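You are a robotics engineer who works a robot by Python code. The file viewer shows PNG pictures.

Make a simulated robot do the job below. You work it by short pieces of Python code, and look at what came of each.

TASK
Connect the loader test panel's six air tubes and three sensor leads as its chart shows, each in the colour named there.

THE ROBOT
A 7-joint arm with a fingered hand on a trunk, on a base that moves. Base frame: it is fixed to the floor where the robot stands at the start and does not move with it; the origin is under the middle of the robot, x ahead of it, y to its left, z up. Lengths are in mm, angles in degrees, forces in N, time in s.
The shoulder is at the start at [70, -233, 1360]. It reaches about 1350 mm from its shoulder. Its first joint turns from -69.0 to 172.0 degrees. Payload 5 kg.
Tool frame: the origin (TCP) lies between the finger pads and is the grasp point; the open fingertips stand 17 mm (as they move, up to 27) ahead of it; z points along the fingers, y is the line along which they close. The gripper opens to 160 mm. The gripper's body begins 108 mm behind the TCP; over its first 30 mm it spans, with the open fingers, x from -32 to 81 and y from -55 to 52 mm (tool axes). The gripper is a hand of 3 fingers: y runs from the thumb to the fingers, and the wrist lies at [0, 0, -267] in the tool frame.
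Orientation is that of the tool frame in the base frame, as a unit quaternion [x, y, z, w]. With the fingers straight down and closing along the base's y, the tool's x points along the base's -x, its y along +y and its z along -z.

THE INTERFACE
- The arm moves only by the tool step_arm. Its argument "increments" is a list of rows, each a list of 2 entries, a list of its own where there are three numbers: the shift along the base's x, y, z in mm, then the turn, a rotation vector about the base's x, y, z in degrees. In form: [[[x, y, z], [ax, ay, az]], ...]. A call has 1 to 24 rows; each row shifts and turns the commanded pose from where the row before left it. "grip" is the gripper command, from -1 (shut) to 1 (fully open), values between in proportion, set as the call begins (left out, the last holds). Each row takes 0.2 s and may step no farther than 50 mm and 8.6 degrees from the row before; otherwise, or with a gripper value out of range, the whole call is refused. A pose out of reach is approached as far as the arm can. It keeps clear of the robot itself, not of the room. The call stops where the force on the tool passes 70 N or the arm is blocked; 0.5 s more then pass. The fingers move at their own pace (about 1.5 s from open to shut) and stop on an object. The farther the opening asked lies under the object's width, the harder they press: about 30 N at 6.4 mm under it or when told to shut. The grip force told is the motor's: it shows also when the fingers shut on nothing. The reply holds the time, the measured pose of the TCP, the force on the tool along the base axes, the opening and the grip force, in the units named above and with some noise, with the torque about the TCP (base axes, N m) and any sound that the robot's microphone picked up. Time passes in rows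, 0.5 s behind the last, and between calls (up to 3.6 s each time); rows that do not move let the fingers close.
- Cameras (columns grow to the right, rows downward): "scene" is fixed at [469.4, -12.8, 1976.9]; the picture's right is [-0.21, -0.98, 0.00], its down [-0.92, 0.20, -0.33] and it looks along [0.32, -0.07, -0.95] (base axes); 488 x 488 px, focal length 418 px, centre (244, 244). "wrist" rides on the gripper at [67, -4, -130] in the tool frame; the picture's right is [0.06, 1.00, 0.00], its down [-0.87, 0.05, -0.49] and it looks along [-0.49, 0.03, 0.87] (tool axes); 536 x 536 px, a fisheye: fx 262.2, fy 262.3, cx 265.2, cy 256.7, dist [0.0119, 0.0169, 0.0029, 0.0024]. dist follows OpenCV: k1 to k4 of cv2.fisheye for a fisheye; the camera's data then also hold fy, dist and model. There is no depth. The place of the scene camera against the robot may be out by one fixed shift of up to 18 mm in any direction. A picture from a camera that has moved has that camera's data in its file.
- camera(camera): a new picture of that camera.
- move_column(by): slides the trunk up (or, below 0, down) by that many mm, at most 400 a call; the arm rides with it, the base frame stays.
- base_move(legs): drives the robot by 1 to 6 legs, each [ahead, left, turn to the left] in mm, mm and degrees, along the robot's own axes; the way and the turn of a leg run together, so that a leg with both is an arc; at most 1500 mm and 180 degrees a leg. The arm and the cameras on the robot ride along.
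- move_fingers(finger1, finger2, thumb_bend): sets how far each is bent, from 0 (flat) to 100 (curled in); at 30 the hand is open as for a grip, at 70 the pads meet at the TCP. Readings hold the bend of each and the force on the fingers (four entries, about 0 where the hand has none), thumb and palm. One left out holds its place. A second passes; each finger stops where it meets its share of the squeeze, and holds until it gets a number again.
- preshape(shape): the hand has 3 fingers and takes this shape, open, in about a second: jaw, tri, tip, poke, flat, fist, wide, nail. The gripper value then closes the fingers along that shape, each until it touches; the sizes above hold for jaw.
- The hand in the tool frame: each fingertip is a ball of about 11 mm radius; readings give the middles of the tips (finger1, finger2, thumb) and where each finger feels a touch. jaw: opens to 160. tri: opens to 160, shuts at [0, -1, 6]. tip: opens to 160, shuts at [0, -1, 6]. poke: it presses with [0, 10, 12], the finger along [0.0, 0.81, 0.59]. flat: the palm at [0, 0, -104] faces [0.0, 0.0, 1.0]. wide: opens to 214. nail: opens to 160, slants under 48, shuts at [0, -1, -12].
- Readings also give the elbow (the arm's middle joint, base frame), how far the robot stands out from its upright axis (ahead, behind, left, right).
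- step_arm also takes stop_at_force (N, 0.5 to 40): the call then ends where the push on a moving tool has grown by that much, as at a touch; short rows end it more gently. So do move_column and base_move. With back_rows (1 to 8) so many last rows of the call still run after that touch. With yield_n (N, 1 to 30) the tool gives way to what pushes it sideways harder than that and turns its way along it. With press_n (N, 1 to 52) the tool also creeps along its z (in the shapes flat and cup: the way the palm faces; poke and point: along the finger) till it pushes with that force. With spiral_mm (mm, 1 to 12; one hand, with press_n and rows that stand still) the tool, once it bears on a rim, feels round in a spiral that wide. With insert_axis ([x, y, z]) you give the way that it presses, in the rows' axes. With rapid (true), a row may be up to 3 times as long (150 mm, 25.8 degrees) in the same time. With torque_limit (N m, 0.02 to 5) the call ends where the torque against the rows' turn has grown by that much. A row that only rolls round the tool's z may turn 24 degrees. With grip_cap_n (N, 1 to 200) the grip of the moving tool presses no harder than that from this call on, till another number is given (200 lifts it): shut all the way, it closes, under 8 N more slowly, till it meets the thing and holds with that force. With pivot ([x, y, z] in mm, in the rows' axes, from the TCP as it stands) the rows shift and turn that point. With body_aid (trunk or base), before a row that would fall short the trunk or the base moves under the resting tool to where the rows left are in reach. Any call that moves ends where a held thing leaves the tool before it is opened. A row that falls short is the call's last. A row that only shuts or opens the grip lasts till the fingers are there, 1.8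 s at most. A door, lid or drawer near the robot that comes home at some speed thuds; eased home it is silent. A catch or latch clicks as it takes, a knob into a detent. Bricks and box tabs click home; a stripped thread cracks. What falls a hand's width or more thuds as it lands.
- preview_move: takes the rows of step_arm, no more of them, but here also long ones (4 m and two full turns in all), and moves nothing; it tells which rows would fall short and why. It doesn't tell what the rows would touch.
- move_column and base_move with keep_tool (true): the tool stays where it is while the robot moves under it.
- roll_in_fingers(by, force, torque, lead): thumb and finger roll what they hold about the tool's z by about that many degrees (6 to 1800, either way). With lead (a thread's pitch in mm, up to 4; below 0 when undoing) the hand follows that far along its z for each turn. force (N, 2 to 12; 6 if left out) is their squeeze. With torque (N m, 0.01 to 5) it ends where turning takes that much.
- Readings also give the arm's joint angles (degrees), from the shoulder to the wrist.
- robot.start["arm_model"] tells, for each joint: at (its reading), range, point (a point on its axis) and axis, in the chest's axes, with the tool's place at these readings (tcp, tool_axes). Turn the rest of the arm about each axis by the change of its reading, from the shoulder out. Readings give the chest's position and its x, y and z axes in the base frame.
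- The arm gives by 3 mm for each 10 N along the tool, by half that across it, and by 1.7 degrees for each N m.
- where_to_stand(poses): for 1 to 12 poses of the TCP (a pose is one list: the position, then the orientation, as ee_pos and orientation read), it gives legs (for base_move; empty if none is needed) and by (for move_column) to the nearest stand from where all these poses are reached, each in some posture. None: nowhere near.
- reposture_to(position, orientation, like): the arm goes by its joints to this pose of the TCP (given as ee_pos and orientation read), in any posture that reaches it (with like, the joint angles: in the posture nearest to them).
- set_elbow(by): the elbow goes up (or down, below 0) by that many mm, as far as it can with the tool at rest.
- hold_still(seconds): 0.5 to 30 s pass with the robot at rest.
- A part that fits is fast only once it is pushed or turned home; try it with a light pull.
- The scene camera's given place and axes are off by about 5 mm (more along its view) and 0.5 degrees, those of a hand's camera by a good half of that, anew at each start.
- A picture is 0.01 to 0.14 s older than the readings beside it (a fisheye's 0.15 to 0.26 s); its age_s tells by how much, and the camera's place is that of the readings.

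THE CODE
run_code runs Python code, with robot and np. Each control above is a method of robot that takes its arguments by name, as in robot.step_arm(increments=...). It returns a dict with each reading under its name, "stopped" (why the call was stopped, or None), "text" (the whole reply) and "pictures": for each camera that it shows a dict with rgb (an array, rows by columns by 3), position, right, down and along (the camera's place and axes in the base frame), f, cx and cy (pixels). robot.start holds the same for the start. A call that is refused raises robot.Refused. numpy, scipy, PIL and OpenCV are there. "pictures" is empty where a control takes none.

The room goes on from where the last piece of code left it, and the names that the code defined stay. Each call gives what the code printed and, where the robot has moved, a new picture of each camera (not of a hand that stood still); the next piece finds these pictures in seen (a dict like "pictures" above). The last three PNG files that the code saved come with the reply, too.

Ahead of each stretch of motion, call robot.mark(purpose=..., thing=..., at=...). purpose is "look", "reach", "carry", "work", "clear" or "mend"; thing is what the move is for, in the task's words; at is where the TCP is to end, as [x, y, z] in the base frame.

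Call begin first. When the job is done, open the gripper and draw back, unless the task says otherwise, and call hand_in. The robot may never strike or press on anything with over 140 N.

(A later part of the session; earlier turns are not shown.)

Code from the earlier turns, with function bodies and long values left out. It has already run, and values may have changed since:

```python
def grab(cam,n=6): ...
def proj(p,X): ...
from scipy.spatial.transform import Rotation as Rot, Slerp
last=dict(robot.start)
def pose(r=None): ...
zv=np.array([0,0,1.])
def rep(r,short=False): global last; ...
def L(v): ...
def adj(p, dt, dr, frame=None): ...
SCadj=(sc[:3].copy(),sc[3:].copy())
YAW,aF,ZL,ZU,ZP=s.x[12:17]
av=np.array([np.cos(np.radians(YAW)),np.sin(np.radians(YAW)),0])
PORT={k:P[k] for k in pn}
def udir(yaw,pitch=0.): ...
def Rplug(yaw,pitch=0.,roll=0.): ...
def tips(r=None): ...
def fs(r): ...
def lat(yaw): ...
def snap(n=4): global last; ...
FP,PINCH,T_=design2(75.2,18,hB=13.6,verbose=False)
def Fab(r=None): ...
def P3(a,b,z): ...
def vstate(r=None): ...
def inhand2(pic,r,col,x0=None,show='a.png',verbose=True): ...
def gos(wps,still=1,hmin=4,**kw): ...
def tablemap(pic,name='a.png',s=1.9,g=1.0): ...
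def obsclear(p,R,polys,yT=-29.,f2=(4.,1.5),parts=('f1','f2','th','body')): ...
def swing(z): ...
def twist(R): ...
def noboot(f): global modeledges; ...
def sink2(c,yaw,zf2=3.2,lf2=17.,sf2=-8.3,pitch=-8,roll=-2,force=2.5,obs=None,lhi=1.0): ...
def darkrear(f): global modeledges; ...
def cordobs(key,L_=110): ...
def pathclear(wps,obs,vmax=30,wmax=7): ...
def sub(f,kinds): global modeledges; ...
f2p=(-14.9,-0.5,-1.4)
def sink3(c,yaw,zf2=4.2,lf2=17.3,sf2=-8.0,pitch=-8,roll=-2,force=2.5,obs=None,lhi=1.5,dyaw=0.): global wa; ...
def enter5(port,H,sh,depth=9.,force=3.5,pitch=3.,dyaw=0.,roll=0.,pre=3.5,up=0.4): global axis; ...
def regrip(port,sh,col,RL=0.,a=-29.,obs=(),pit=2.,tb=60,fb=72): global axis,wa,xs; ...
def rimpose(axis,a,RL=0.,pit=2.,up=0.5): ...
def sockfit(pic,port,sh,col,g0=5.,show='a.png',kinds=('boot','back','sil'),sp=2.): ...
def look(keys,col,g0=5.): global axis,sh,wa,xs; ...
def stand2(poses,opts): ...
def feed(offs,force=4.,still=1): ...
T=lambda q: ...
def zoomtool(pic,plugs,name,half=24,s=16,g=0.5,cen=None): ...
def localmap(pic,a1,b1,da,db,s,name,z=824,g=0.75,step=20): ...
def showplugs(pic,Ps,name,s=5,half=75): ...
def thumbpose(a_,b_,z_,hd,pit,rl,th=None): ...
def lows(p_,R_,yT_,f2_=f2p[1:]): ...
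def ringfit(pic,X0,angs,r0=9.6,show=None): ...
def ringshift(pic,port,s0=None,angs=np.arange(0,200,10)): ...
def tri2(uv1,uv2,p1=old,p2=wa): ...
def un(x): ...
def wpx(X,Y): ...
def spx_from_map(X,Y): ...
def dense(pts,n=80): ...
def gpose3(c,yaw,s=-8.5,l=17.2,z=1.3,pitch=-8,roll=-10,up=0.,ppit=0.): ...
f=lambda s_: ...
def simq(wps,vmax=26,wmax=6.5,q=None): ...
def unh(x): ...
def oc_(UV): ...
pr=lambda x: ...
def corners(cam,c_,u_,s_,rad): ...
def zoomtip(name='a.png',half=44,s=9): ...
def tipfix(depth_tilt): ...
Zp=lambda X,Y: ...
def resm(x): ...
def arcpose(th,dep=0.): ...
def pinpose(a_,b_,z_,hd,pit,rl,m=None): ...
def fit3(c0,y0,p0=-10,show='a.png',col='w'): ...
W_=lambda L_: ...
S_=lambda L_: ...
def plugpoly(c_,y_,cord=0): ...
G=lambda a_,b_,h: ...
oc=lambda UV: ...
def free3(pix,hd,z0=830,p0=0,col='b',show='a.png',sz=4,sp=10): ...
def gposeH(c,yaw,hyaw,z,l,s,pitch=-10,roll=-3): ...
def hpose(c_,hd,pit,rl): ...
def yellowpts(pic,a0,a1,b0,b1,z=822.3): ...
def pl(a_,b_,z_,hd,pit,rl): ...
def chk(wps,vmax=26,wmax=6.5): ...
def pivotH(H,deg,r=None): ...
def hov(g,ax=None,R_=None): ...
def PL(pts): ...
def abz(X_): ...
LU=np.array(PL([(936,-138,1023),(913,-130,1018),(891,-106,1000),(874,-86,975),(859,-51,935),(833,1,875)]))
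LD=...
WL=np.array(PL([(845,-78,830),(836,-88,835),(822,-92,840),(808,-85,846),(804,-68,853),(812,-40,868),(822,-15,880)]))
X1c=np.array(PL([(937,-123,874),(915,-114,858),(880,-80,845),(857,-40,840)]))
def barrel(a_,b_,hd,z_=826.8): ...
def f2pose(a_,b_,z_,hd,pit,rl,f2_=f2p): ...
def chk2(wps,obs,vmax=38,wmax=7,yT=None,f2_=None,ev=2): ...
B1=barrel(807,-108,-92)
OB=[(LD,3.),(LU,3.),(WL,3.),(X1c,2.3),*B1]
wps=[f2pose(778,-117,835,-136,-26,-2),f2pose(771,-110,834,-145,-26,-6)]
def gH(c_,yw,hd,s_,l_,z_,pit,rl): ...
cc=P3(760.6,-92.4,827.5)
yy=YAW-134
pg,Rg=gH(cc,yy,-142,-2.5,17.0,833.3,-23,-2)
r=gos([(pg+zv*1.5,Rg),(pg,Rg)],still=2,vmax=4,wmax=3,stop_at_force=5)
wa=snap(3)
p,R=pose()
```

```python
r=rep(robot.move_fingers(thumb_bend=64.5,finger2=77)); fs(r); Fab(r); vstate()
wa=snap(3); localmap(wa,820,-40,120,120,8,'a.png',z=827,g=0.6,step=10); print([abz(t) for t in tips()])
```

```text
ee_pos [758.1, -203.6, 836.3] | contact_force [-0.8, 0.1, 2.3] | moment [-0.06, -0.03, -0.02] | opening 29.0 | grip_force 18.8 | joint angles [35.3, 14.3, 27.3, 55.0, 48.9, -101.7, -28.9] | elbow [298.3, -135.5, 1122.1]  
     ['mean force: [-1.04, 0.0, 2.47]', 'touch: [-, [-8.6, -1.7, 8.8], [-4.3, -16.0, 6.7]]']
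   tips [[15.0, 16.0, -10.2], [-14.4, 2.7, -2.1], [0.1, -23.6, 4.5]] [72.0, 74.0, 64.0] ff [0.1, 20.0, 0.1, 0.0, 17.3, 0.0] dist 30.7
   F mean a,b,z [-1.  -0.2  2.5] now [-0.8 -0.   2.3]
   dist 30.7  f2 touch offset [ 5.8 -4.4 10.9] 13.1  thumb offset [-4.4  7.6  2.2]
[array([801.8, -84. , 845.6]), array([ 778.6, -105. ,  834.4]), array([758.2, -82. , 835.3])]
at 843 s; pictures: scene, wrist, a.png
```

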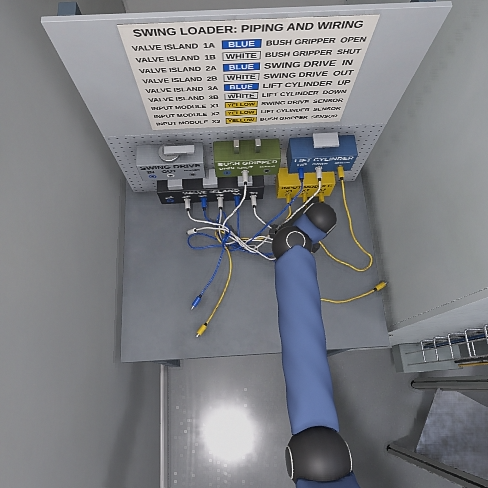

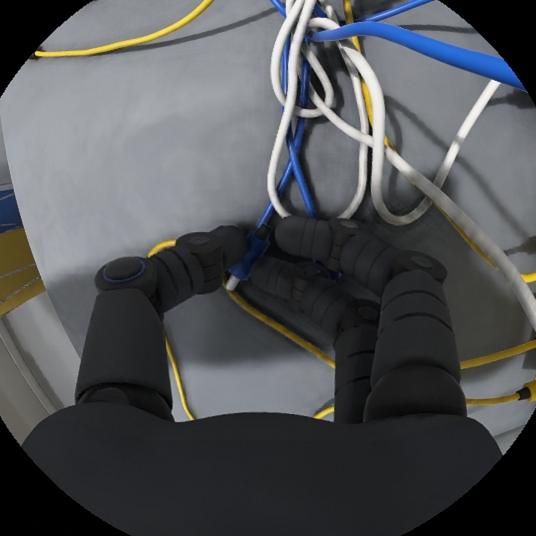

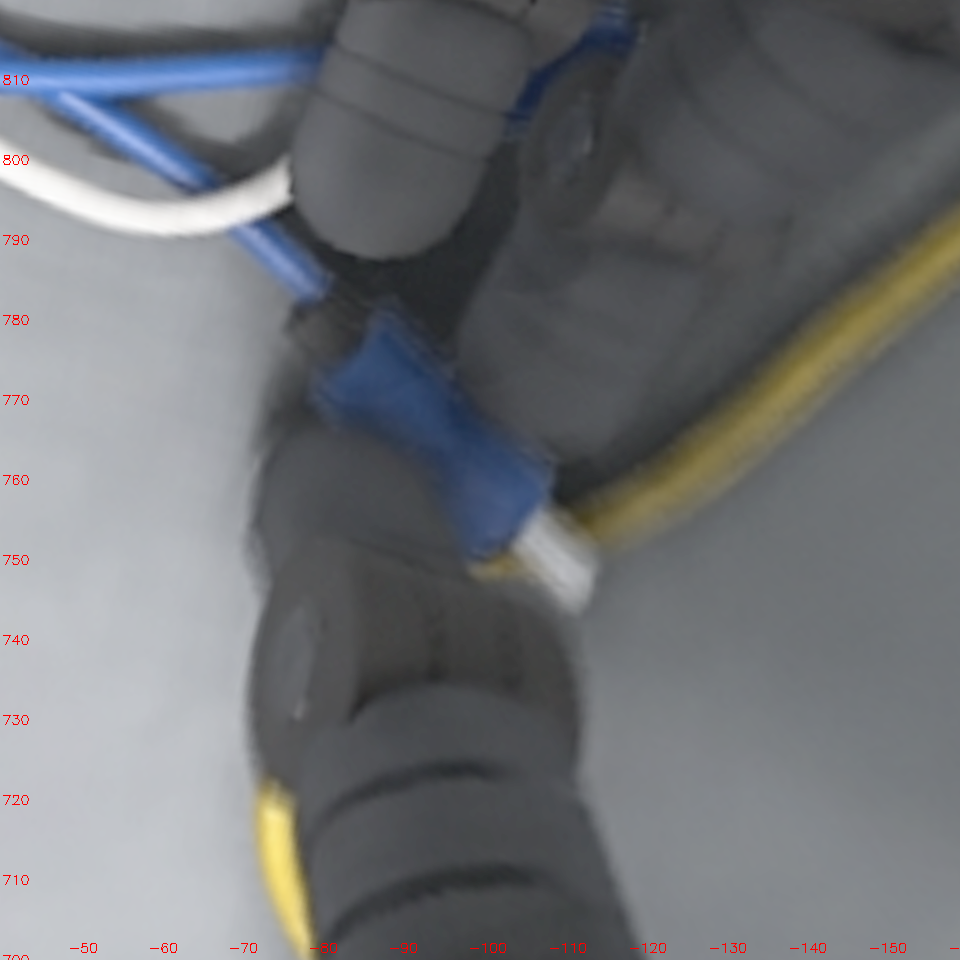

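```python
key='1A'; port=PORT[key]; col='b'
robot.mark(purpose='carry',thing='blue tube to VALVE ISLAND 1A',at=L(port-av*40))
p,R=pose()
wps=[(p+zv*9-av*4,R),pinpose(735,-85,848,-148,-20,-1),pinpose(695,-55,850,-160,-14,0)]
chk2(wps,OB,14,5,ev=2)
r=gos(wps,still=4,vmax=14,wmax=5); fs(r); Fab(r); vstate()
wa=snap(4); c,u,x=inhand2(wa,last,'b',x0=[-10,-10,8,22,-2],show='b.png')
localmap(wa,880,110,260,300,3.6,'a.png',z=826,g=0.6,step=20)
```

```text
0 [781. -90. 836.] q [  36.   14.   28.   54.   48. -101.  -29.] hc 104.5 [11.4, 27.4, -12.0, 27.7, 3.4, 8.2]
2 [771. -90. 846.] q [  34.   15.   25.   57.   51. -104.  -27.] hc 114.4 [16.1, 38.3, -0.8, 40.7, 14.6, 21.9]
4 [747. -83. 848.] q [  31.   15.   21.   61.   55. -107.  -22.] hc 140.0 [33.0, 55.7, 7.7, 59.4, 19.1, 31.4]
6 [727. -72. 849.] q [  29.   16.   16.   64.   58. -111.  -16.] hc 160.1 [48.1, 66.4, 18.3, 74.4, 28.5, 37.6]
8 [711. -59. 849.] q [  27.   17.   12.   65.   61. -114.  -10.] hc 171.3 [60.9, 74.7, 26.4, 85.7, 37.0, 45.2]
9 [708. -56. 849.] q [  27.   17.   11.   66.   62. -114.   -8.] hc 173.3 [63.4, 76.2, 27.9, 87.6, 38.5, 47.3]
sim end q [  27.   17.   11.   66.   62. -114.   -8.] min margin 1 min clear 108 rows 9
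   hand clear start 104 min 106 end 173
ee_pos [690.9, -158.2, 848.3] | contact_force [0.1, 0.0, 0.2] | moment [-0.01, 0.04, 0.02] | opening 24.6 | grip_force 0.0 | joint angles [26.4, 16.8, 10.8, 67.3, 60.4, -114.9, -7.0] | elbow [239.4, -169.4, 1082.7]  
     ['mean force: [-0.1, 0.2, 0.19]', "joints allow a turn about the tool's z of: [180.0, -250.0]"]
   tips [[15.0, 16.0, -10.2], [-14.6, -11.1, -11.4], [-0.2, -19.4, -0.1]] [72.0, 81.0, 65.0] ff [0.0, 0.0, 0.0, 0.0, 0.0, 0.1] dist 20.1
   F mean a,b,z [-0.1  0.2  0.2] now [0.1 0.  0.2]
   no touch on finger2
Traceback (most recent call last):
  File "code533", line 7, in <module>
    wa=snap(4); c,u,x=inhand2(wa,last,'b',x0=[-10,-10,8,22,-2],show='b.png')
                      ~~~~~~~^^^^^^^^^^^^^^^^^^^^^^^^^^^^^^^^^^^^^^^^^^^^^^^
  File "code135", line 3, in inhand2
    t=r['touch']; tm=(np.array(t[1],float)+np.array(t[2],float))/2
      ~^^^^^^^^^
KeyError: 'touch'
at 846 s; pictures: scene, wrist
```

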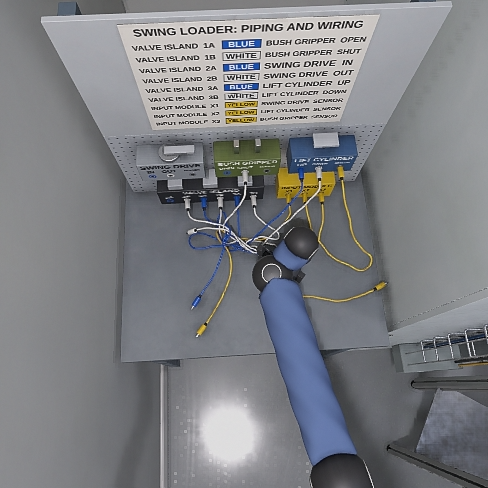

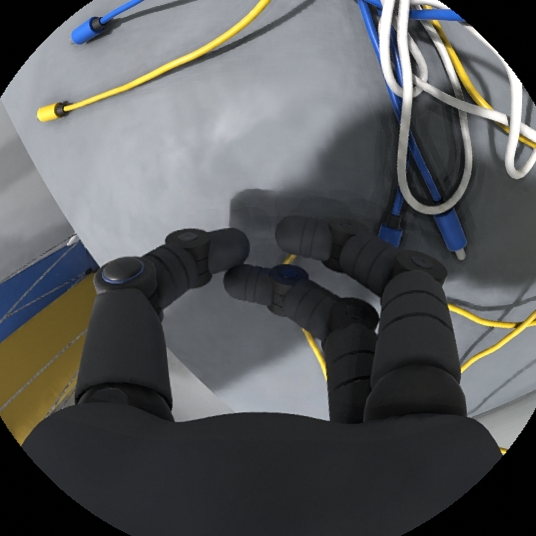

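```python
wa=snap(4); localmap(wa,880,20,220,220,5,'a.png',z=826,g=0.6,step=10)
sc=adj(grab('scene',3),*SCadj); tablemap(sc,'b.png'); print([abz(t) for t in tips()])
```

```text
[array([727.9, -56.5, 853.7]), array([688.7, -62.9, 859.7]), array([690. , -44.7, 851.2])]
at 846 s; pictures: a.png, b.png
```

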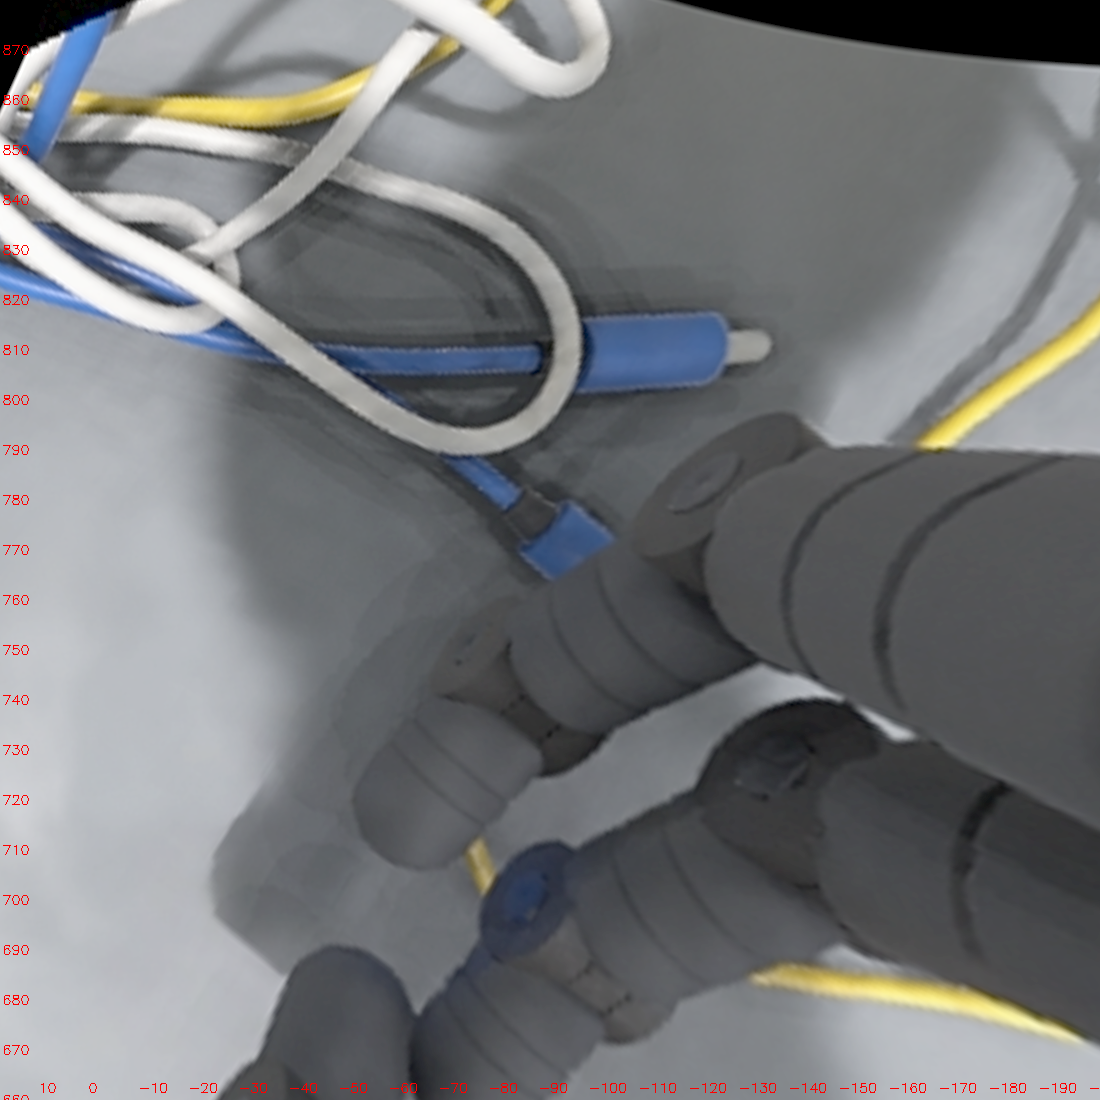

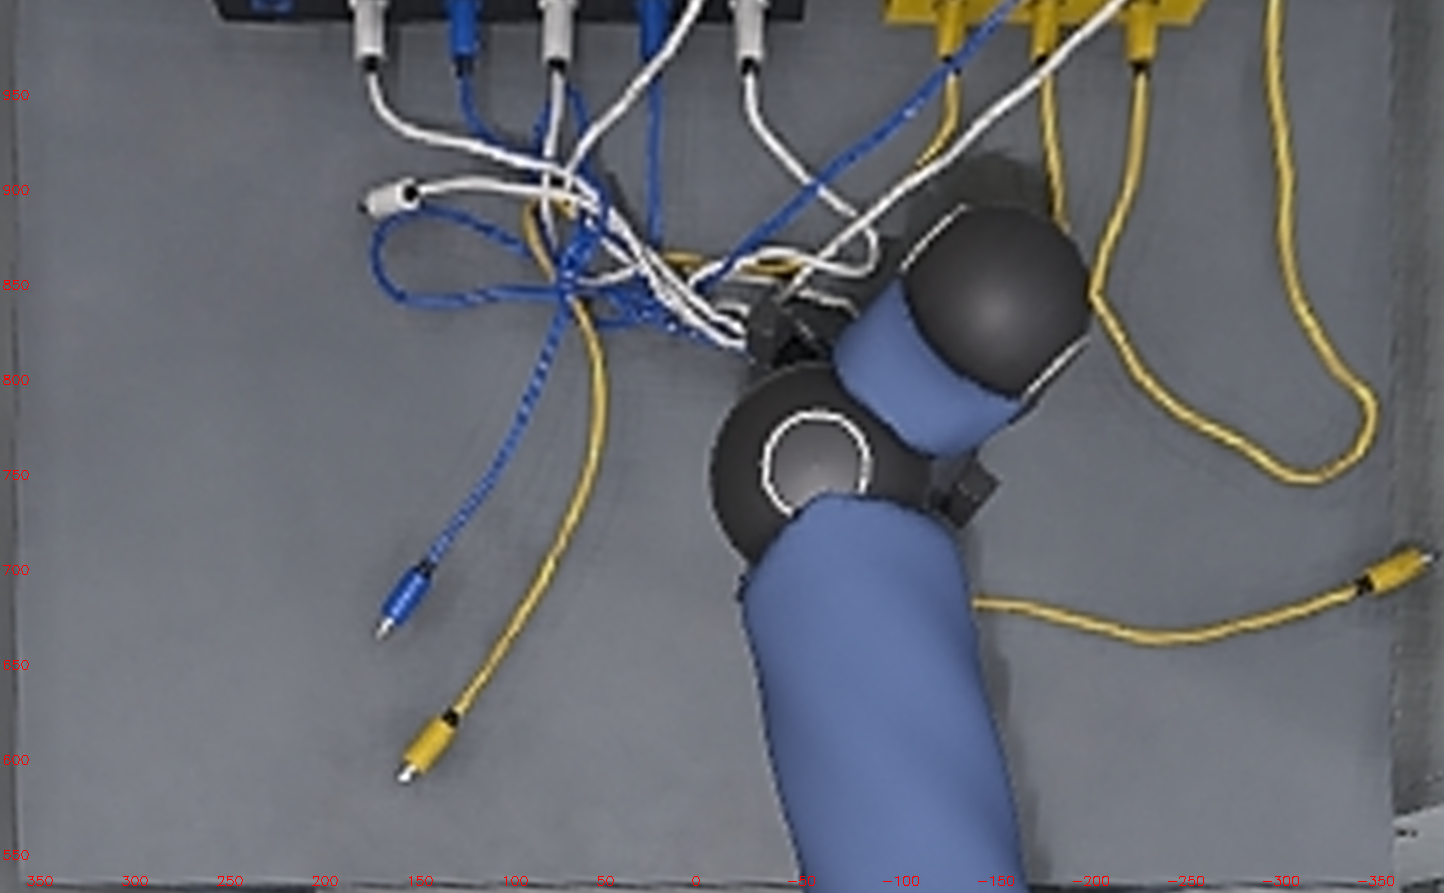

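```python
B1=barrel(810,-110,-87); B2=barrel(765,-100,-133); OB=[(LD,3.),(LU,3.),(WL,3.),(X1c,2.3),*B1,*B2]
pg,Rg=f2pose(779,-112,848,-148,-25,-3)
robot.mark(purpose='mend',thing='blue tube for 1A: sweep its plug into the open',at=L(pg))
r=rep(robot.move_fingers(thumb_bend=51,finger2=74.5)); fs(r)
wps=[f2pose(735,-95,858,-153,-21,-2),(pg,Rg)]
chk2(wps,OB,20,5,ev=2)
r=gos(wps,still=2,vmax=20,wmax=5); fs(r); Fab(r)
wa=snap(3); localmap(wa,850,-10,170,170,6,'a.png',z=826,g=0.6,step=10); print([abz(t) for t in tips()])
```

```text
ee_pos [691.0, -158.3, 848.3] | contact_force [-0.1, 0.4, -0.2] | moment [-0.01, 0.01, 0.0] | opening 44.5 | grip_force 0.0 | joint angles [26.4, 16.8, 10.8, 67.3, 60.4, -114.9, -7.0] | elbow [239.4, -169.4, 1082.7]  
     ['mean force: [0.14, -0.07, -0.13]']
   tips [[15.0, 16.0, -10.2], [-15.1, 1.3, 0.1], [-0.3, -40.5, 0.7]] [72.0, 74.0, 51.0] ff [0.1, 0.0, 0.0, 0.0, 0.0, 0.0] dist 44.3
0 [707. -55. 848.] q [  27.   16.   12.   66.   60. -114.   -8.] hc 173.7 [63.4, 76.8, 27.1, 87.2, 39.4, 50.3, 22.1, 32.2]
2 [725. -71. 857.] q [  28.   16.   17.   66.   58. -112.  -14.] hc 164.3 [50.2, 71.5, 24.6, 80.1, 37.5, 46.9, 23.3, 31.3]
4 [753. -87. 858.] q [  31.   15.   23.   63.   55. -107.  -22.] hc 135.7 [32.8, 55.9, 16.2, 65.2, 28.0, 38.0, 14.5, 18.4]
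6 [780. -97. 852.] q [  35.   14.   29.   57.   52. -102.  -27.] hc 108.2 [20.5, 34.1, 6.7, 47.1, 19.7, 24.2, 6.0, 11.3]
7 [786. -99. 850.] q [  36.   14.   31.   56.   51. -101.  -28.] hc 102.4 [18.6, 29.2, 4.4, 42.6, 15.2, 19.2, 7.6, 15.0]
sim end q [  36.   14.   31.   56.   51. -101.  -28.] min margin 1 min clear 115 rows 7
   hand clear start 174 min 102 end 102
ee_pos [762.8, -214.0, 849.0] | contact_force [-0.1, 1.1, -0.1] | moment [-0.03, 0.02, 0.03] | opening 54.7 | grip_force 0.2 | joint angles [34.9, 13.8, 30.2, 57.9, 50.1, -102.1, -26.6] | elbow [291.0, -131.2, 1121.0]  
     ['mean force: [-0.01, 0.14, -0.13]', "joints allow a turn about the tool's z of: [230.0, -260.0]"]
   tips [[15.0, 16.0, -10.2], [-15.1, 1.3, 0.1], [-0.1, -49.6, 5.3]] [72.0, 74.0, 51.0] ff [0.0, 0.0, 0.0, 0.0, 0.1, 0.0] dist 53.3
   F mean a,b,z [-0.   0.1 -0.1] now [-0.3  1.1 -0.1]
[array([807.3, -95.8, 858.7]), array([ 780.8, -113.5,  844.2]), array([740.8, -79. , 851. ])]
at 849 s; pictures: scene, wrist, a.png
```

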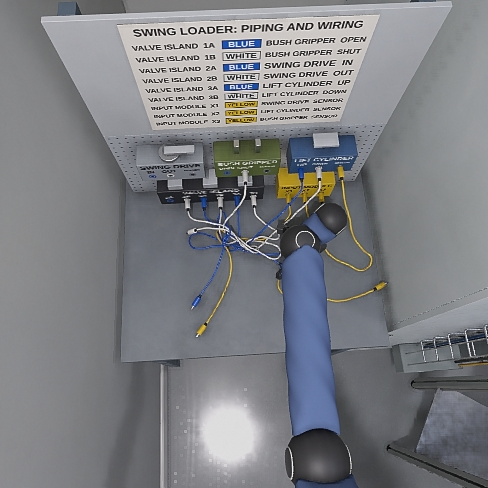

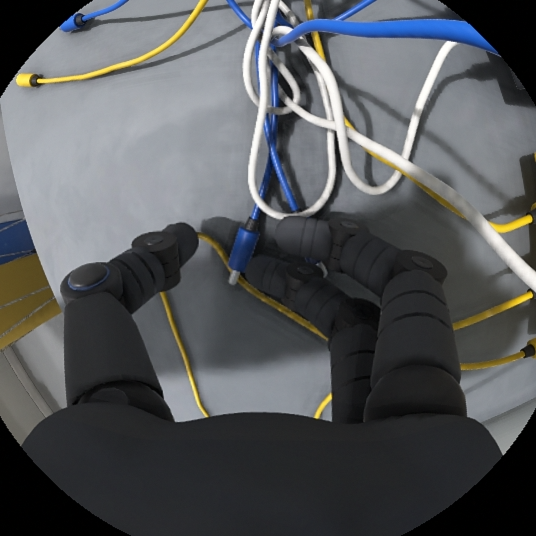

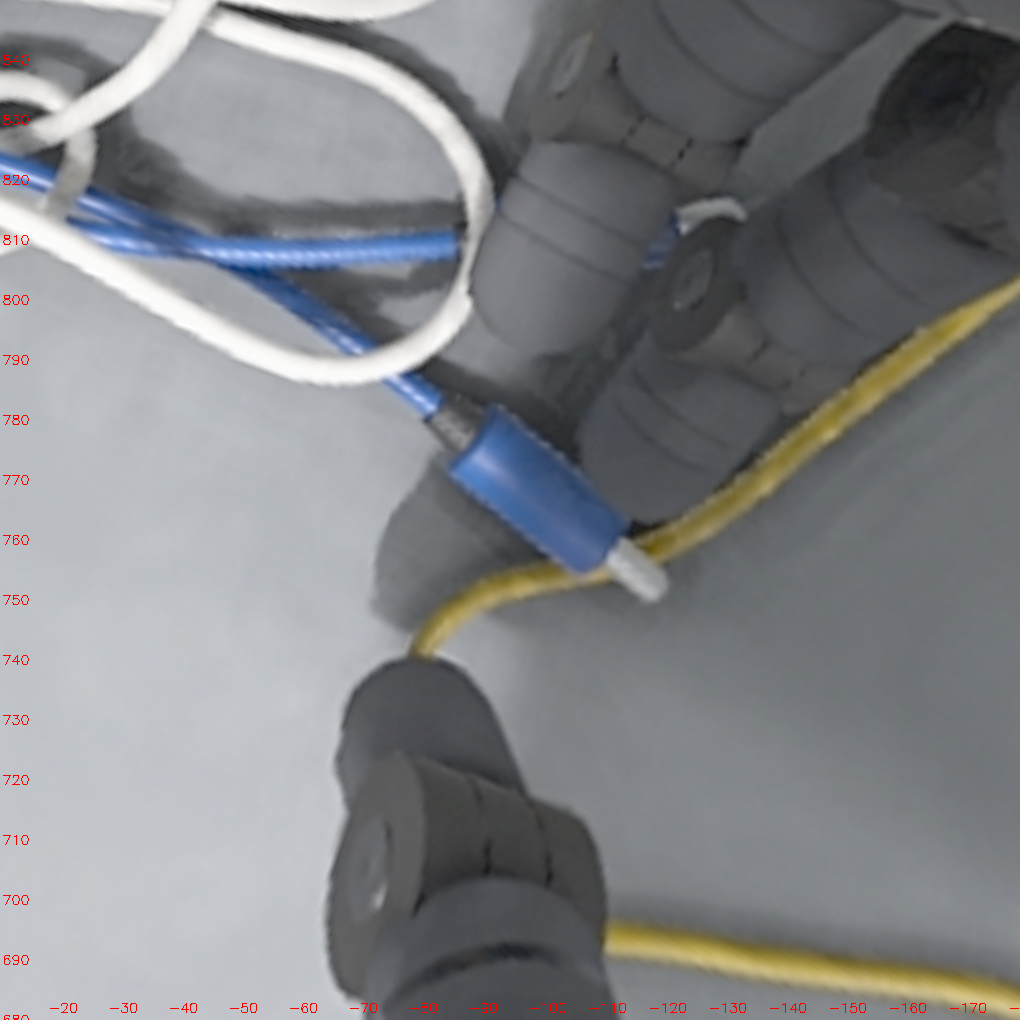

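```python
wps=[f2pose(782,-111,836,-148,-25,-3),f2pose(774,-99,834.5,-150,-25,-3),f2pose(763,-81,834.8,-156,-24,-3),f2pose(750,-65,834.3,-162,-22,-3),f2pose(737,-55,833,-166,-19,-2)]
chk2(wps,OB[:6],9,4,ev=2)
r=gos(wps,still=3,vmax=9,wmax=4); fs(r); Fab(r)
wa=snap(3); localmap(wa,850,30,170,170,6,'a.png',z=826,g=0.6,step=10); print([abz(t) for t in tips()])
```

```text
0 [ 786. -100.  848.] q [  36.   14.   32.   56.   49. -101.  -27.] hc 102.1 [20.0, 28.3, 3.5, 41.9, 13.4, 17.3]
2 [788. -97. 838.] q [ 36.  13.  33.  54.  49. -99. -27.] hc 99.8 [19.1, 22.9, -5.6, 33.8, 3.2, 7.3]
4 [779. -82. 836.] q [ 35.  12.  32.  57.  51. -99. -25.] hc 110.5 [18.2, 29.1, -11.8, 34.7, 7.7, 13.7]
6 [771. -68. 837.] q [ 34.  11.  30.  59.  55. -99. -22.] hc 121.0 [18.9, 33.9, -12.1, 37.5, 11.1, 22.2]
8 [761. -55. 836.] q [  34.   11.   28.   60.   58. -100.  -18.] hc 133.5 [23.1, 38.9, -13.8, 43.4, 14.5, 29.8]
10 [750. -46. 834.] q [  33.   11.   24.   60.   62. -102.  -14.] hc 146.3 [29.6, 42.6, -8.5, 50.5, 16.0, 32.4]
11 [748. -44. 834.] q [  32.   12.   23.   60.   62. -103.  -13.] hc 149.1 [31.5, 43.3, -8.0, 52.2, 15.9, 32.3]
sim end q [  32.   12.   23.   60.   62. -103.  -13.] min margin 12 min clear 112 rows 11
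   hand clear start 102 min 100 end 149
ee_pos [733.5, -153.0, 835.0] | contact_force [0.1, -1.4, -0.1] | moment [0.0, 0.0, 0.02] | opening 54.7 | grip_force 0.0 | joint angles [31.5, 11.9, 21.0, 61.9, 62.0, -103.9, -11.0] | elbow [266.4, -116.1, 1095.9]  
     ['mean force: [0.35, 0.12, 0.49]', "joints allow a turn about the tool's z of: [200.0, -280.0]"]
   tips [[15.0, 16.0, -10.2], [-15.8, 2.2, -0.4], [-0.1, -49.6, 5.3]] [72.0, 74.0, 51.0] ff [0.0, 0.1, 0.0, 0.0, 0.0, 0.0] dist 54.4
   F mean a,b,z [0.3 0.2 0.5] now [ 0.3 -1.4 -0.1]
[array([770.8, -45.7, 845. ]), array([738.9, -55.9, 834.2]), array([712.5,  -8.9, 841.1])]
at 852 s; pictures: scene, wrist, a.png
```

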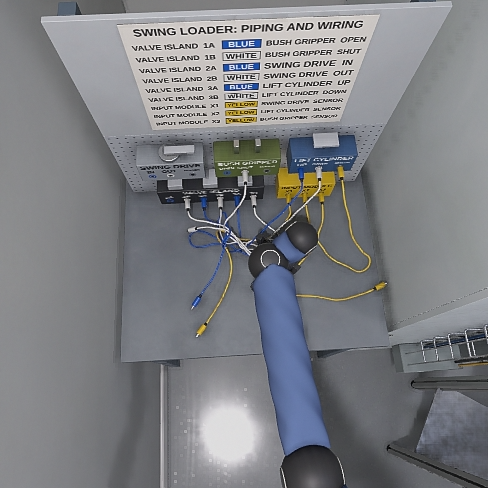

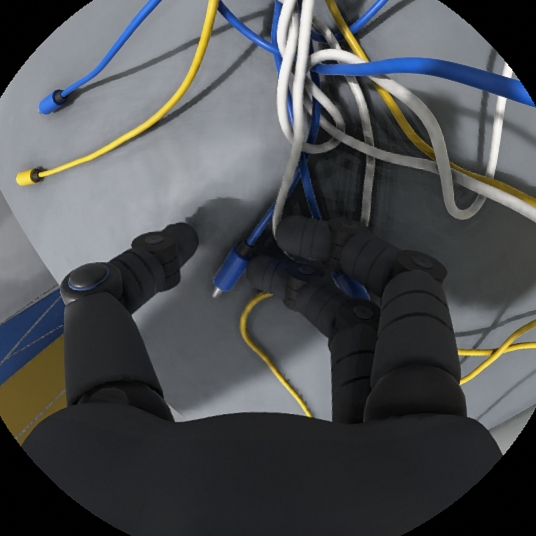

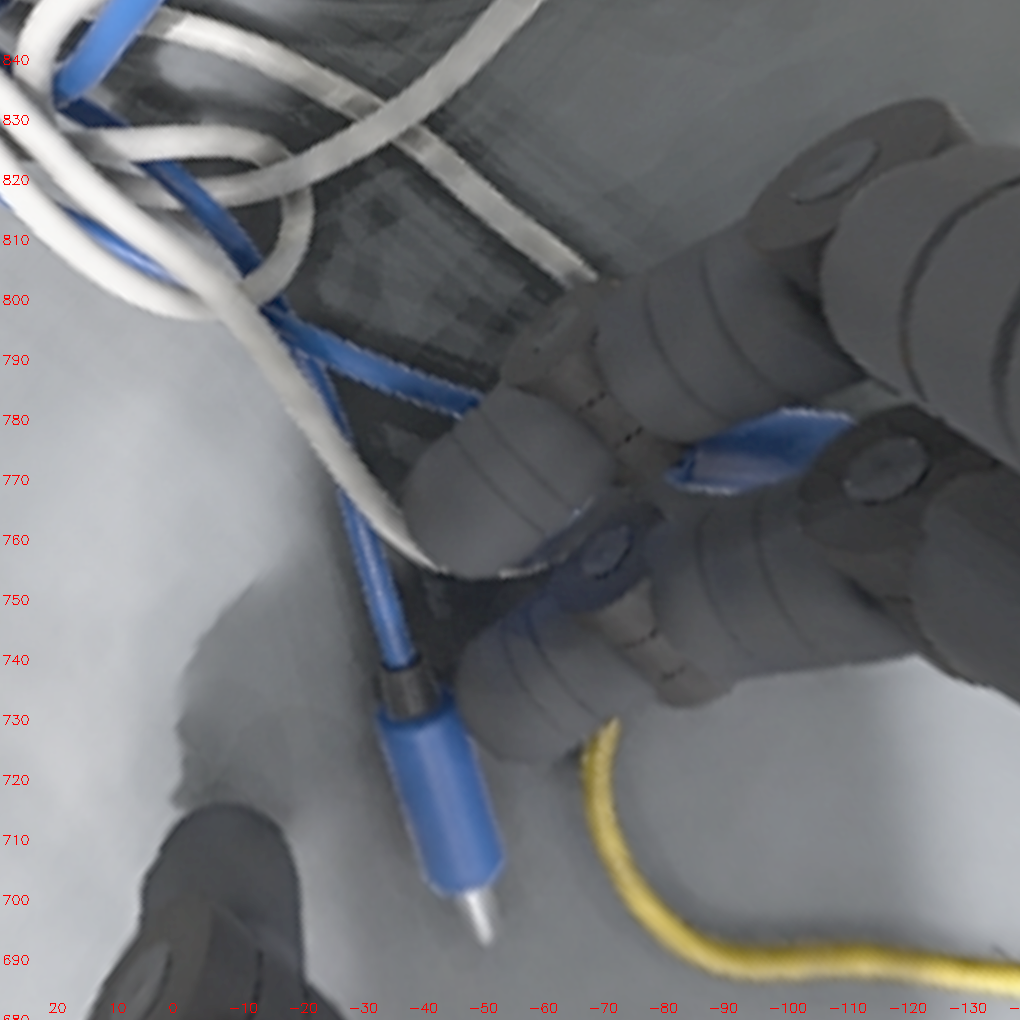

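```python
wps=[f2pose(738,-57,846,-167,-22,-2),f2pose(729,-61,852,-170,-22,-2)]
r=gos(wps,still=4,vmax=10,wmax=4); fs(r); Fab(r)
wa=snap(3); localmap(wa,860,50,200,200,5,'a.png',z=826,g=0.6,step=10); print([abz(t) for t in tips()])
```

```text
sim end q [  30.   11.   22.   67.   64. -104.  -11.] min margin 11 min clear 151 rows 5
   hand clear start 149 min 149 end 162
ee_pos [723.7, -159.6, 852.3] | contact_force [0.2, -0.2, 0.0] | moment [-0.01, 0.0, 0.0] | opening 54.7 | grip_force 0.0 | joint angles [28.7, 11.5, 21.5, 68.4, 64.2, -105.2, -9.9] | elbow [245.0, -119.2, 1082.7]  
     ['mean force: [0.3, 0.43, -0.19]', "joints allow a turn about the tool's z of: [190.0, -270.0]"]
   tips [[15.0, 16.0, -10.2], [-15.8, 2.2, -0.4], [-0.1, -49.6, 5.3]] [72.0, 74.0, 51.0] ff [0.0, 0.0, 0.1, 0.0, 0.1, 0.1] dist 54.4
   F mean a,b,z [ 0.2  0.5 -0.2] now [ 0.2 -0.2  0. ]
[array([760.5, -56.4, 861.8]), array([728.6, -64.5, 849.3]), array([704.7, -16.1, 855.9])]
at 854 s; pictures: scene, wrist, a.png
```

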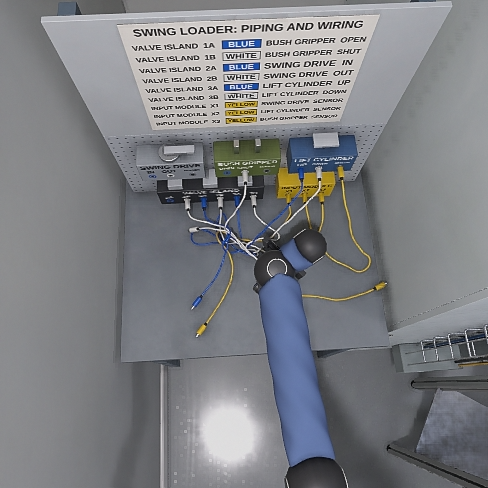

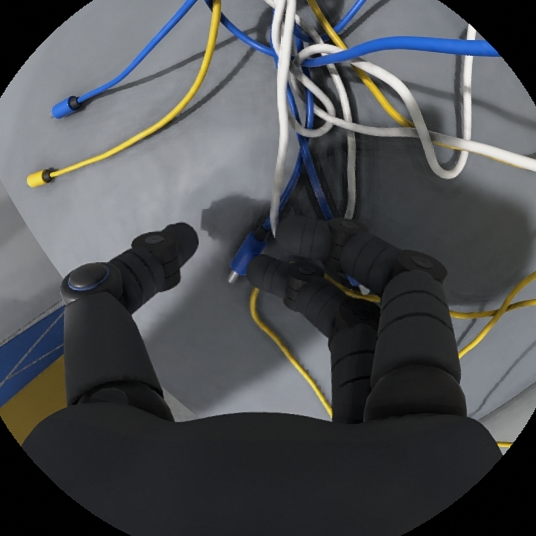

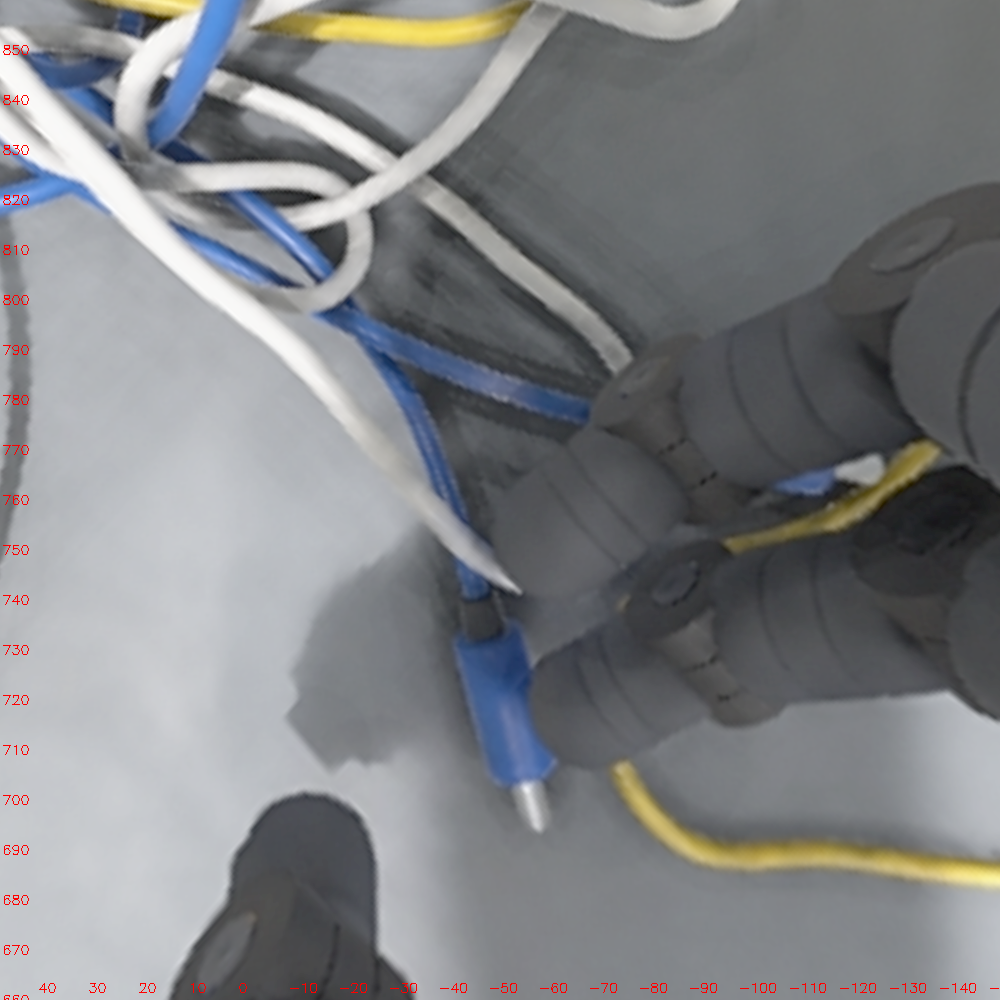

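```python
wps=[f2pose(752,-82,853,-166,-22,2),f2pose(776,-100,858,-162,-24,8),f2pose(780,-106,878,-162,-24,10)]
chk2(wps,OB[:2]+[OB[3]],14,5,ev=2)
r=gos(wps,still=4,vmax=14,wmax=5); fs(r); Fab(r)
wa=snap(3); localmap(wa,860,50,200,200,5,'a.png',z=826,g=0.6,step=10); print([abz(t) for t in tips()])
```

```text
0 [739. -52. 852.] q [  29.   11.   23.   67.   64. -104.  -11.] hc 162.7 [47.4, 64.1, 76.1]
2 [753. -64. 853.] q [  31.   12.   22.   65.   63. -102.  -11.] hc 147.5 [38.8, 52.3, 68.8]
4 [774. -80. 855.] q [ 32.  13.  22.  63.  61. -98. -12.] hc 126.4 [28.3, 38.2, 59.0]
6 [789. -92. 863.] q [ 32.  13.  21.  63.  61. -96. -12.] hc 113.3 [21.8, 33.7, 57.5]
8 [791. -95. 878.] q [ 32.  15.  18.  64.  63. -98. -11.] hc 111.9 [19.6, 40.3, 67.5]
sim end q [ 32.  15.  18.  64.  63. -98. -11.] min margin 11 min clear 145 rows 8
   hand clear start 163 min 112 end 112
ee_pos [769.2, -210.1, 876.2] | contact_force [0.3, 0.0, -0.1] | moment [-0.01, -0.02, 0.0] | opening 54.7 | grip_force 0.0 | joint angles [31.4, 15.2, 16.7, 65.2, 64.7, -98.5, -12.1] | elbow [274.9, -143.3, 1102.0]  
     ['mean force: [-0.05, 0.27, -0.04]', "joints allow a turn about the tool's z of: [200.0, -280.0]"]
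   tips [[15.0, 16.0, -10.2], [-15.8, 2.2, -0.4], [-0.1, -49.6, 5.3]] [72.0, 74.0, 51.0] ff [0.0, 0.0, 0.0, 0.0, 0.1, 0.1] dist 54.4
   F mean a,b,z [-0.1  0.3 -0. ] now [ 0.3  0.  -0.1]
[array([812.1, -96.8, 888.8]), array([ 781.9, -108.7,  875.3]), array([755.3, -61.4, 871.4])]
at 857 s; pictures: scene, wrist, a.png
```

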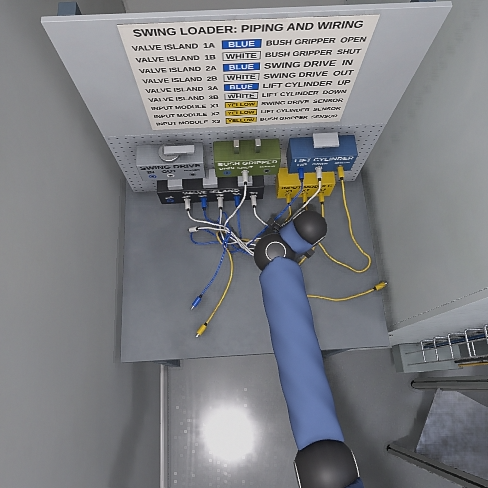

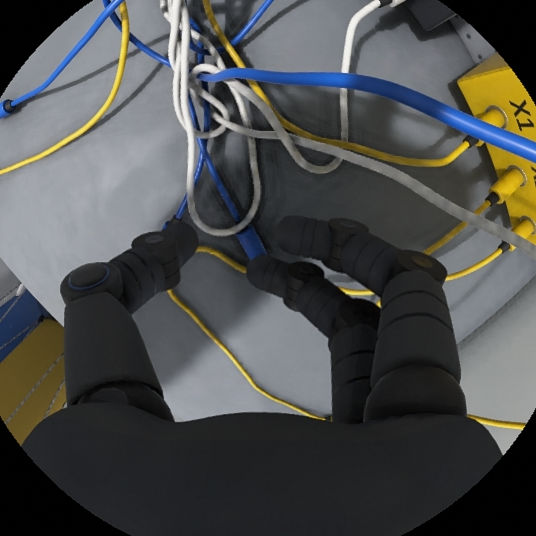

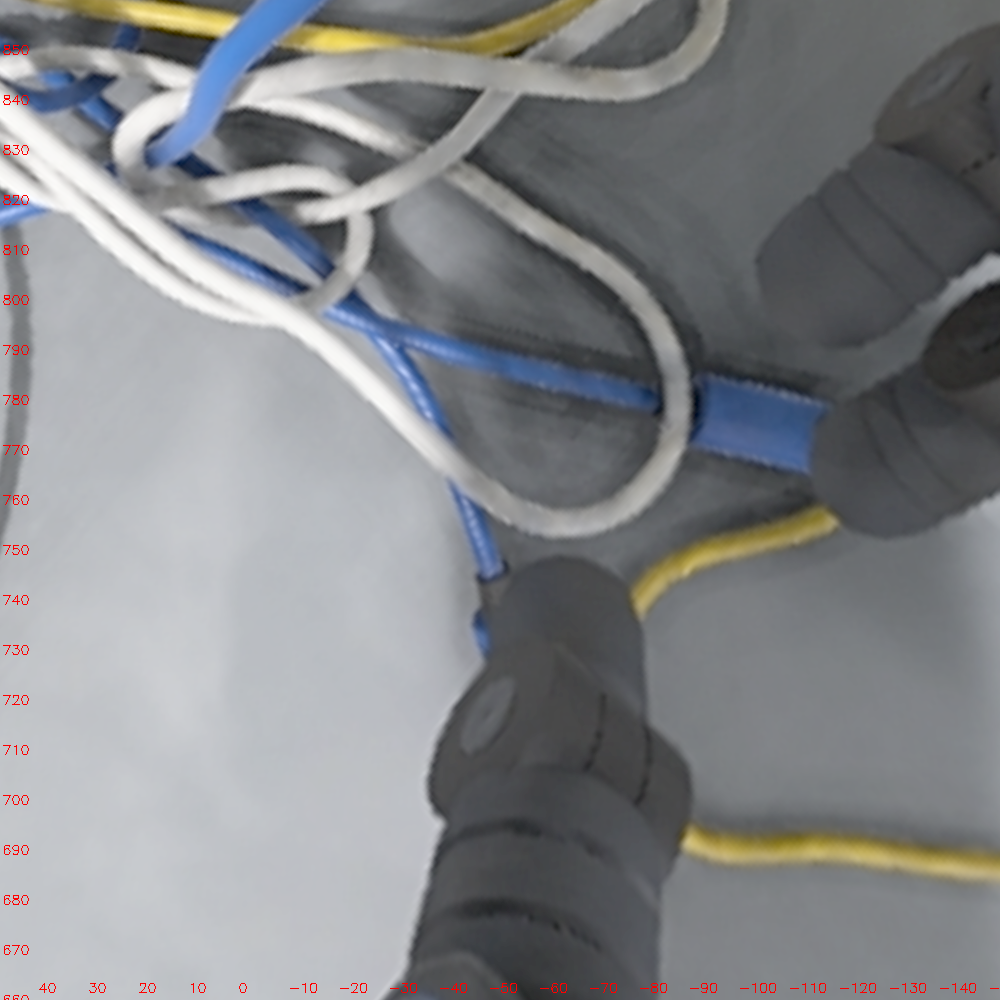

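```python
WL=np.array(PL([(830,-30,826),(810,-62,828),(795,-80,833),(778,-84,836),(764,-74,838),(759,-60,840),(766,-44,845),(785,-22,855),(805,0,865)]))
B1=barrel(774,-104,-102); B2=barrel(722,-53,-168); OB=[(LD,3.),(LU,3.),(WL,3.),(X1c,2.3),*B1,*B2]
wps=[f2pose(745,-88,874,-174,-25,2),f2pose(722,-75,856,-184,-26,-2),f2pose(721,-74,848,-185,-26,-3)]
chk2(wps,OB,20,6,ev=2)
r=gos(wps,still=3,vmax=20,wmax=6); fs(r); Fab(r)
wa=snap(3); localmap(wa,820,50,160,180,6,'a.png',z=826,g=0.6,step=10); print([abz(t) for t in tips()])
```

```text
0 [791. -96. 877.] q [ 32.  15.  18.  64.  64. -97. -13.] hc 111.6 [20.0, 39.2, 15.0, 66.5, 29.2, 34.4, 30.1, 47.2]
2 [768. -85. 876.] q [  30.   14.   20.   68.   68. -101.  -11.] hc 138.7 [40.2, 55.0, 25.6, 80.4, 33.2, 40.2, 27.9, 37.5]
4 [740. -71. 866.] q [  28.   10.   23.   72.   72. -101.   -8.] hc 175.0 [70.6, 75.0, 26.4, 97.6, 36.2, 42.8, 25.6, 30.9]
6 [734. -67. 850.] q [ 29.   7.  29.  72.  73. -97. -10.] hc 182.7 [78.3, 75.7, 12.2, 98.5, 21.4, 27.5, 10.2, 15.5]
sim end q [ 29.   7.  29.  72.  73. -97. -10.] min margin 11 min clear 146 rows 6
   hand clear start 112 min 121 end 183
ee_pos [717.8, -172.9, 851.4] | contact_force [0.6, -0.4, 0.1] | moment [0.04, -0.01, -0.01] | opening 54.7 | grip_force 0.1 | joint angles [27.4, 7.1, 28.1, 74.3, 69.2, -97.6, -5.3] | elbow [221.3, -88.5, 1068.0]  
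     ['mean force: [0.14, -0.33, -0.36]', "joints allow a turn about the tool's z of: [190.0, -290.0]"]
   tips [[15.0, 16.0, -10.2], [-15.8, 2.2, -0.4], [-0.1, -49.6, 5.3]] [72.0, 74.0, 51.0] ff [0.0, 0.0, 0.0, 0.0, 0.1, 0.1] dist 54.4
   F mean a,b,z [ 0.2 -0.3 -0.4] now [ 0.7 -0.3  0.1]
[array([754.9, -76.8, 860.8]), array([723. , -76.4, 846. ]), array([711.8, -23.4, 852.2])]
at 859 s; pictures: scene, wrist, a.png
```

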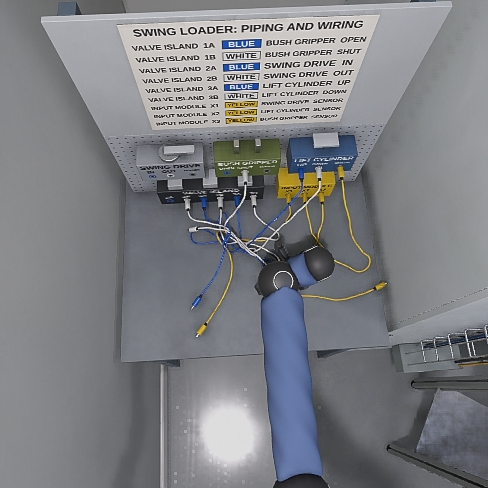

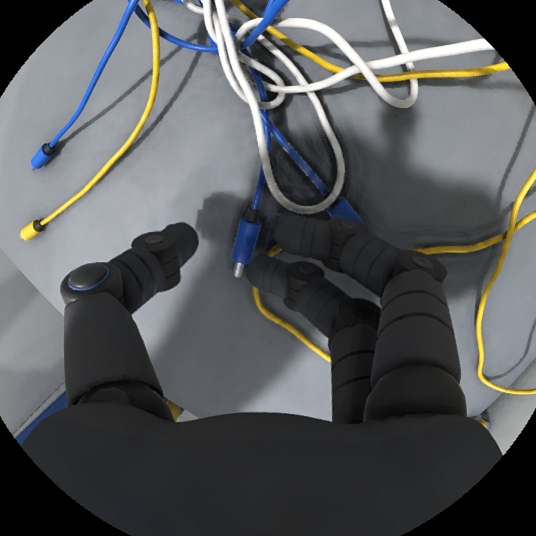

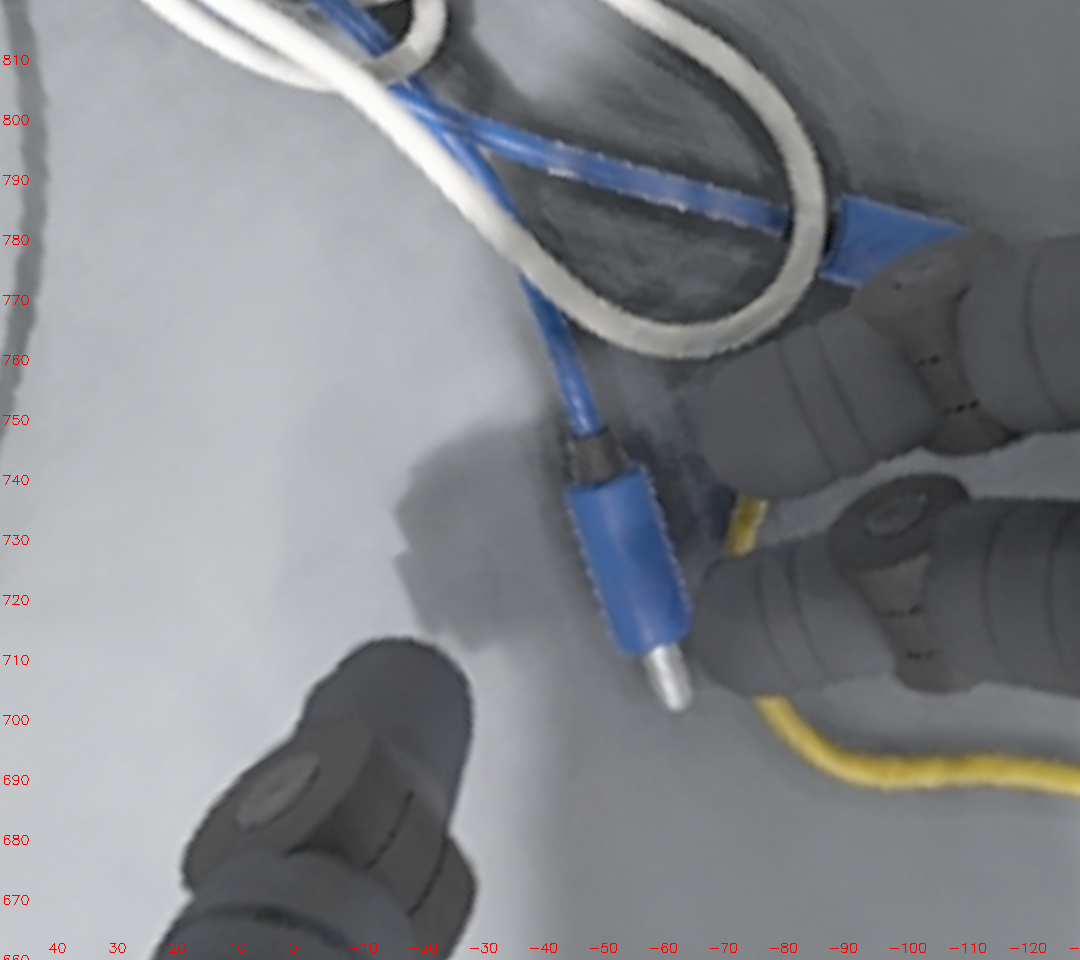

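```python
wps=[f2pose(721,-74,838.8,-187,-28,-3),f2pose(717,-62,838,-189,-28,-3),f2pose(713,-46,835.5,-191,-26,-3),f2pose(709,-26,834,-193,-22,-2),f2pose(707,-8,833.3,-194,-18,-2)]
print(lows(*wps[1],-50.,(2.2,-0.4)),lows(*wps[3],-50.,(2.2,-0.4)))
chk2(wps,OB[:6],9,4,ev=2)
r=gos(wps,still=3,vmax=9,wmax=4); fs(r); Fab(r)
wa=snap(3); localmap(wa,830,80,170,200,5.5,'a.png',z=826,g=0.6,step=10); print([abz(t) for t in tips()])
```

```text
{'f1': 22.2, 'f2': 4.5, 'th': 9.4} {'f1': 14.8, 'f2': 1.0, 'th': 6.8}
0 [736. -67. 850.] q [ 28.   7.  30.  73.  69. -97.  -6.] hc 181.3 [77.1, 74.1, 11.3, 97.2, 20.8, 27.1]
2 [734. -66. 841.] q [ 29.   3.  35.  74.  68. -91.  -8.] hc 189.0 [81.0, 78.6, 5.8, 98.9, 14.6, 20.8]
4 [729. -50. 840.] q [ 29.   3.  33.  74.  70. -91.  -6.] hc 191.2 [78.3, 80.0, 3.2, 97.4, 17.1, 27.4]
6 [726. -35. 837.] q [ 29.   4.  30.  73.  73. -93.  -3.] hc 188.8 [75.8, 76.4, 0.5, 95.4, 20.2, 30.6]
8 [723. -20. 835.] q [ 29.   6.  24.  70.  76. -96.   1.] hc 184.2 [73.0, 71.4, -2.0, 94.5, 23.4, 34.5]
10 [722.  -6. 834.] q [  30.    8.   21.   67.   77. -100.    3.] hc 178.9 [69.7, 66.6, -1.4, 92.2, 24.9, 39.8]
11 [721.  -4. 834.] q [  30.    8.   20.   66.   77. -100.    4.] hc 177.8 [68.8, 65.7, -1.2, 91.7, 25.4, 41.2]
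sim end q [  30.    8.   20.   66.   77. -100.    4.] min margin 7 min clear 177 rows 11
   hand clear start 181 min 178 end 178
ee_pos [712.7, -110.1, 835.1] | contact_force [-0.1, -0.2, 0.0] | moment [0.0, 0.03, -0.02] | opening 54.7 | grip_force 0.1 | joint angles [27.9, 7.5, 20.3, 70.2, 69.0, -100.9, 12.6] | elbow [228.0, -84.2, 1070.4]  
     ['mean force: [-0.09, -0.14, 0.02]', "joints allow a turn about the tool's z of: [170.0, -300.0]"]
   tips [[15.0, 16.0, -10.2], [-15.8, 2.2, -0.4], [-0.1, -49.6, 5.3]] [72.0, 74.0, 51.0] ff [0.1, 0.2, 0.0, 0.1, 0.0, 0.0] dist 54.4
   F mean a,b,z [-0.1 -0.2  0. ] now [-0.1 -0.2  0. ]
[array([738.4, -18.8, 841.1]), array([705.3, -13. , 831. ]), array([703.8,  40.9, 838.4])]
at 862 s; pictures: scene, wrist, a.png
```

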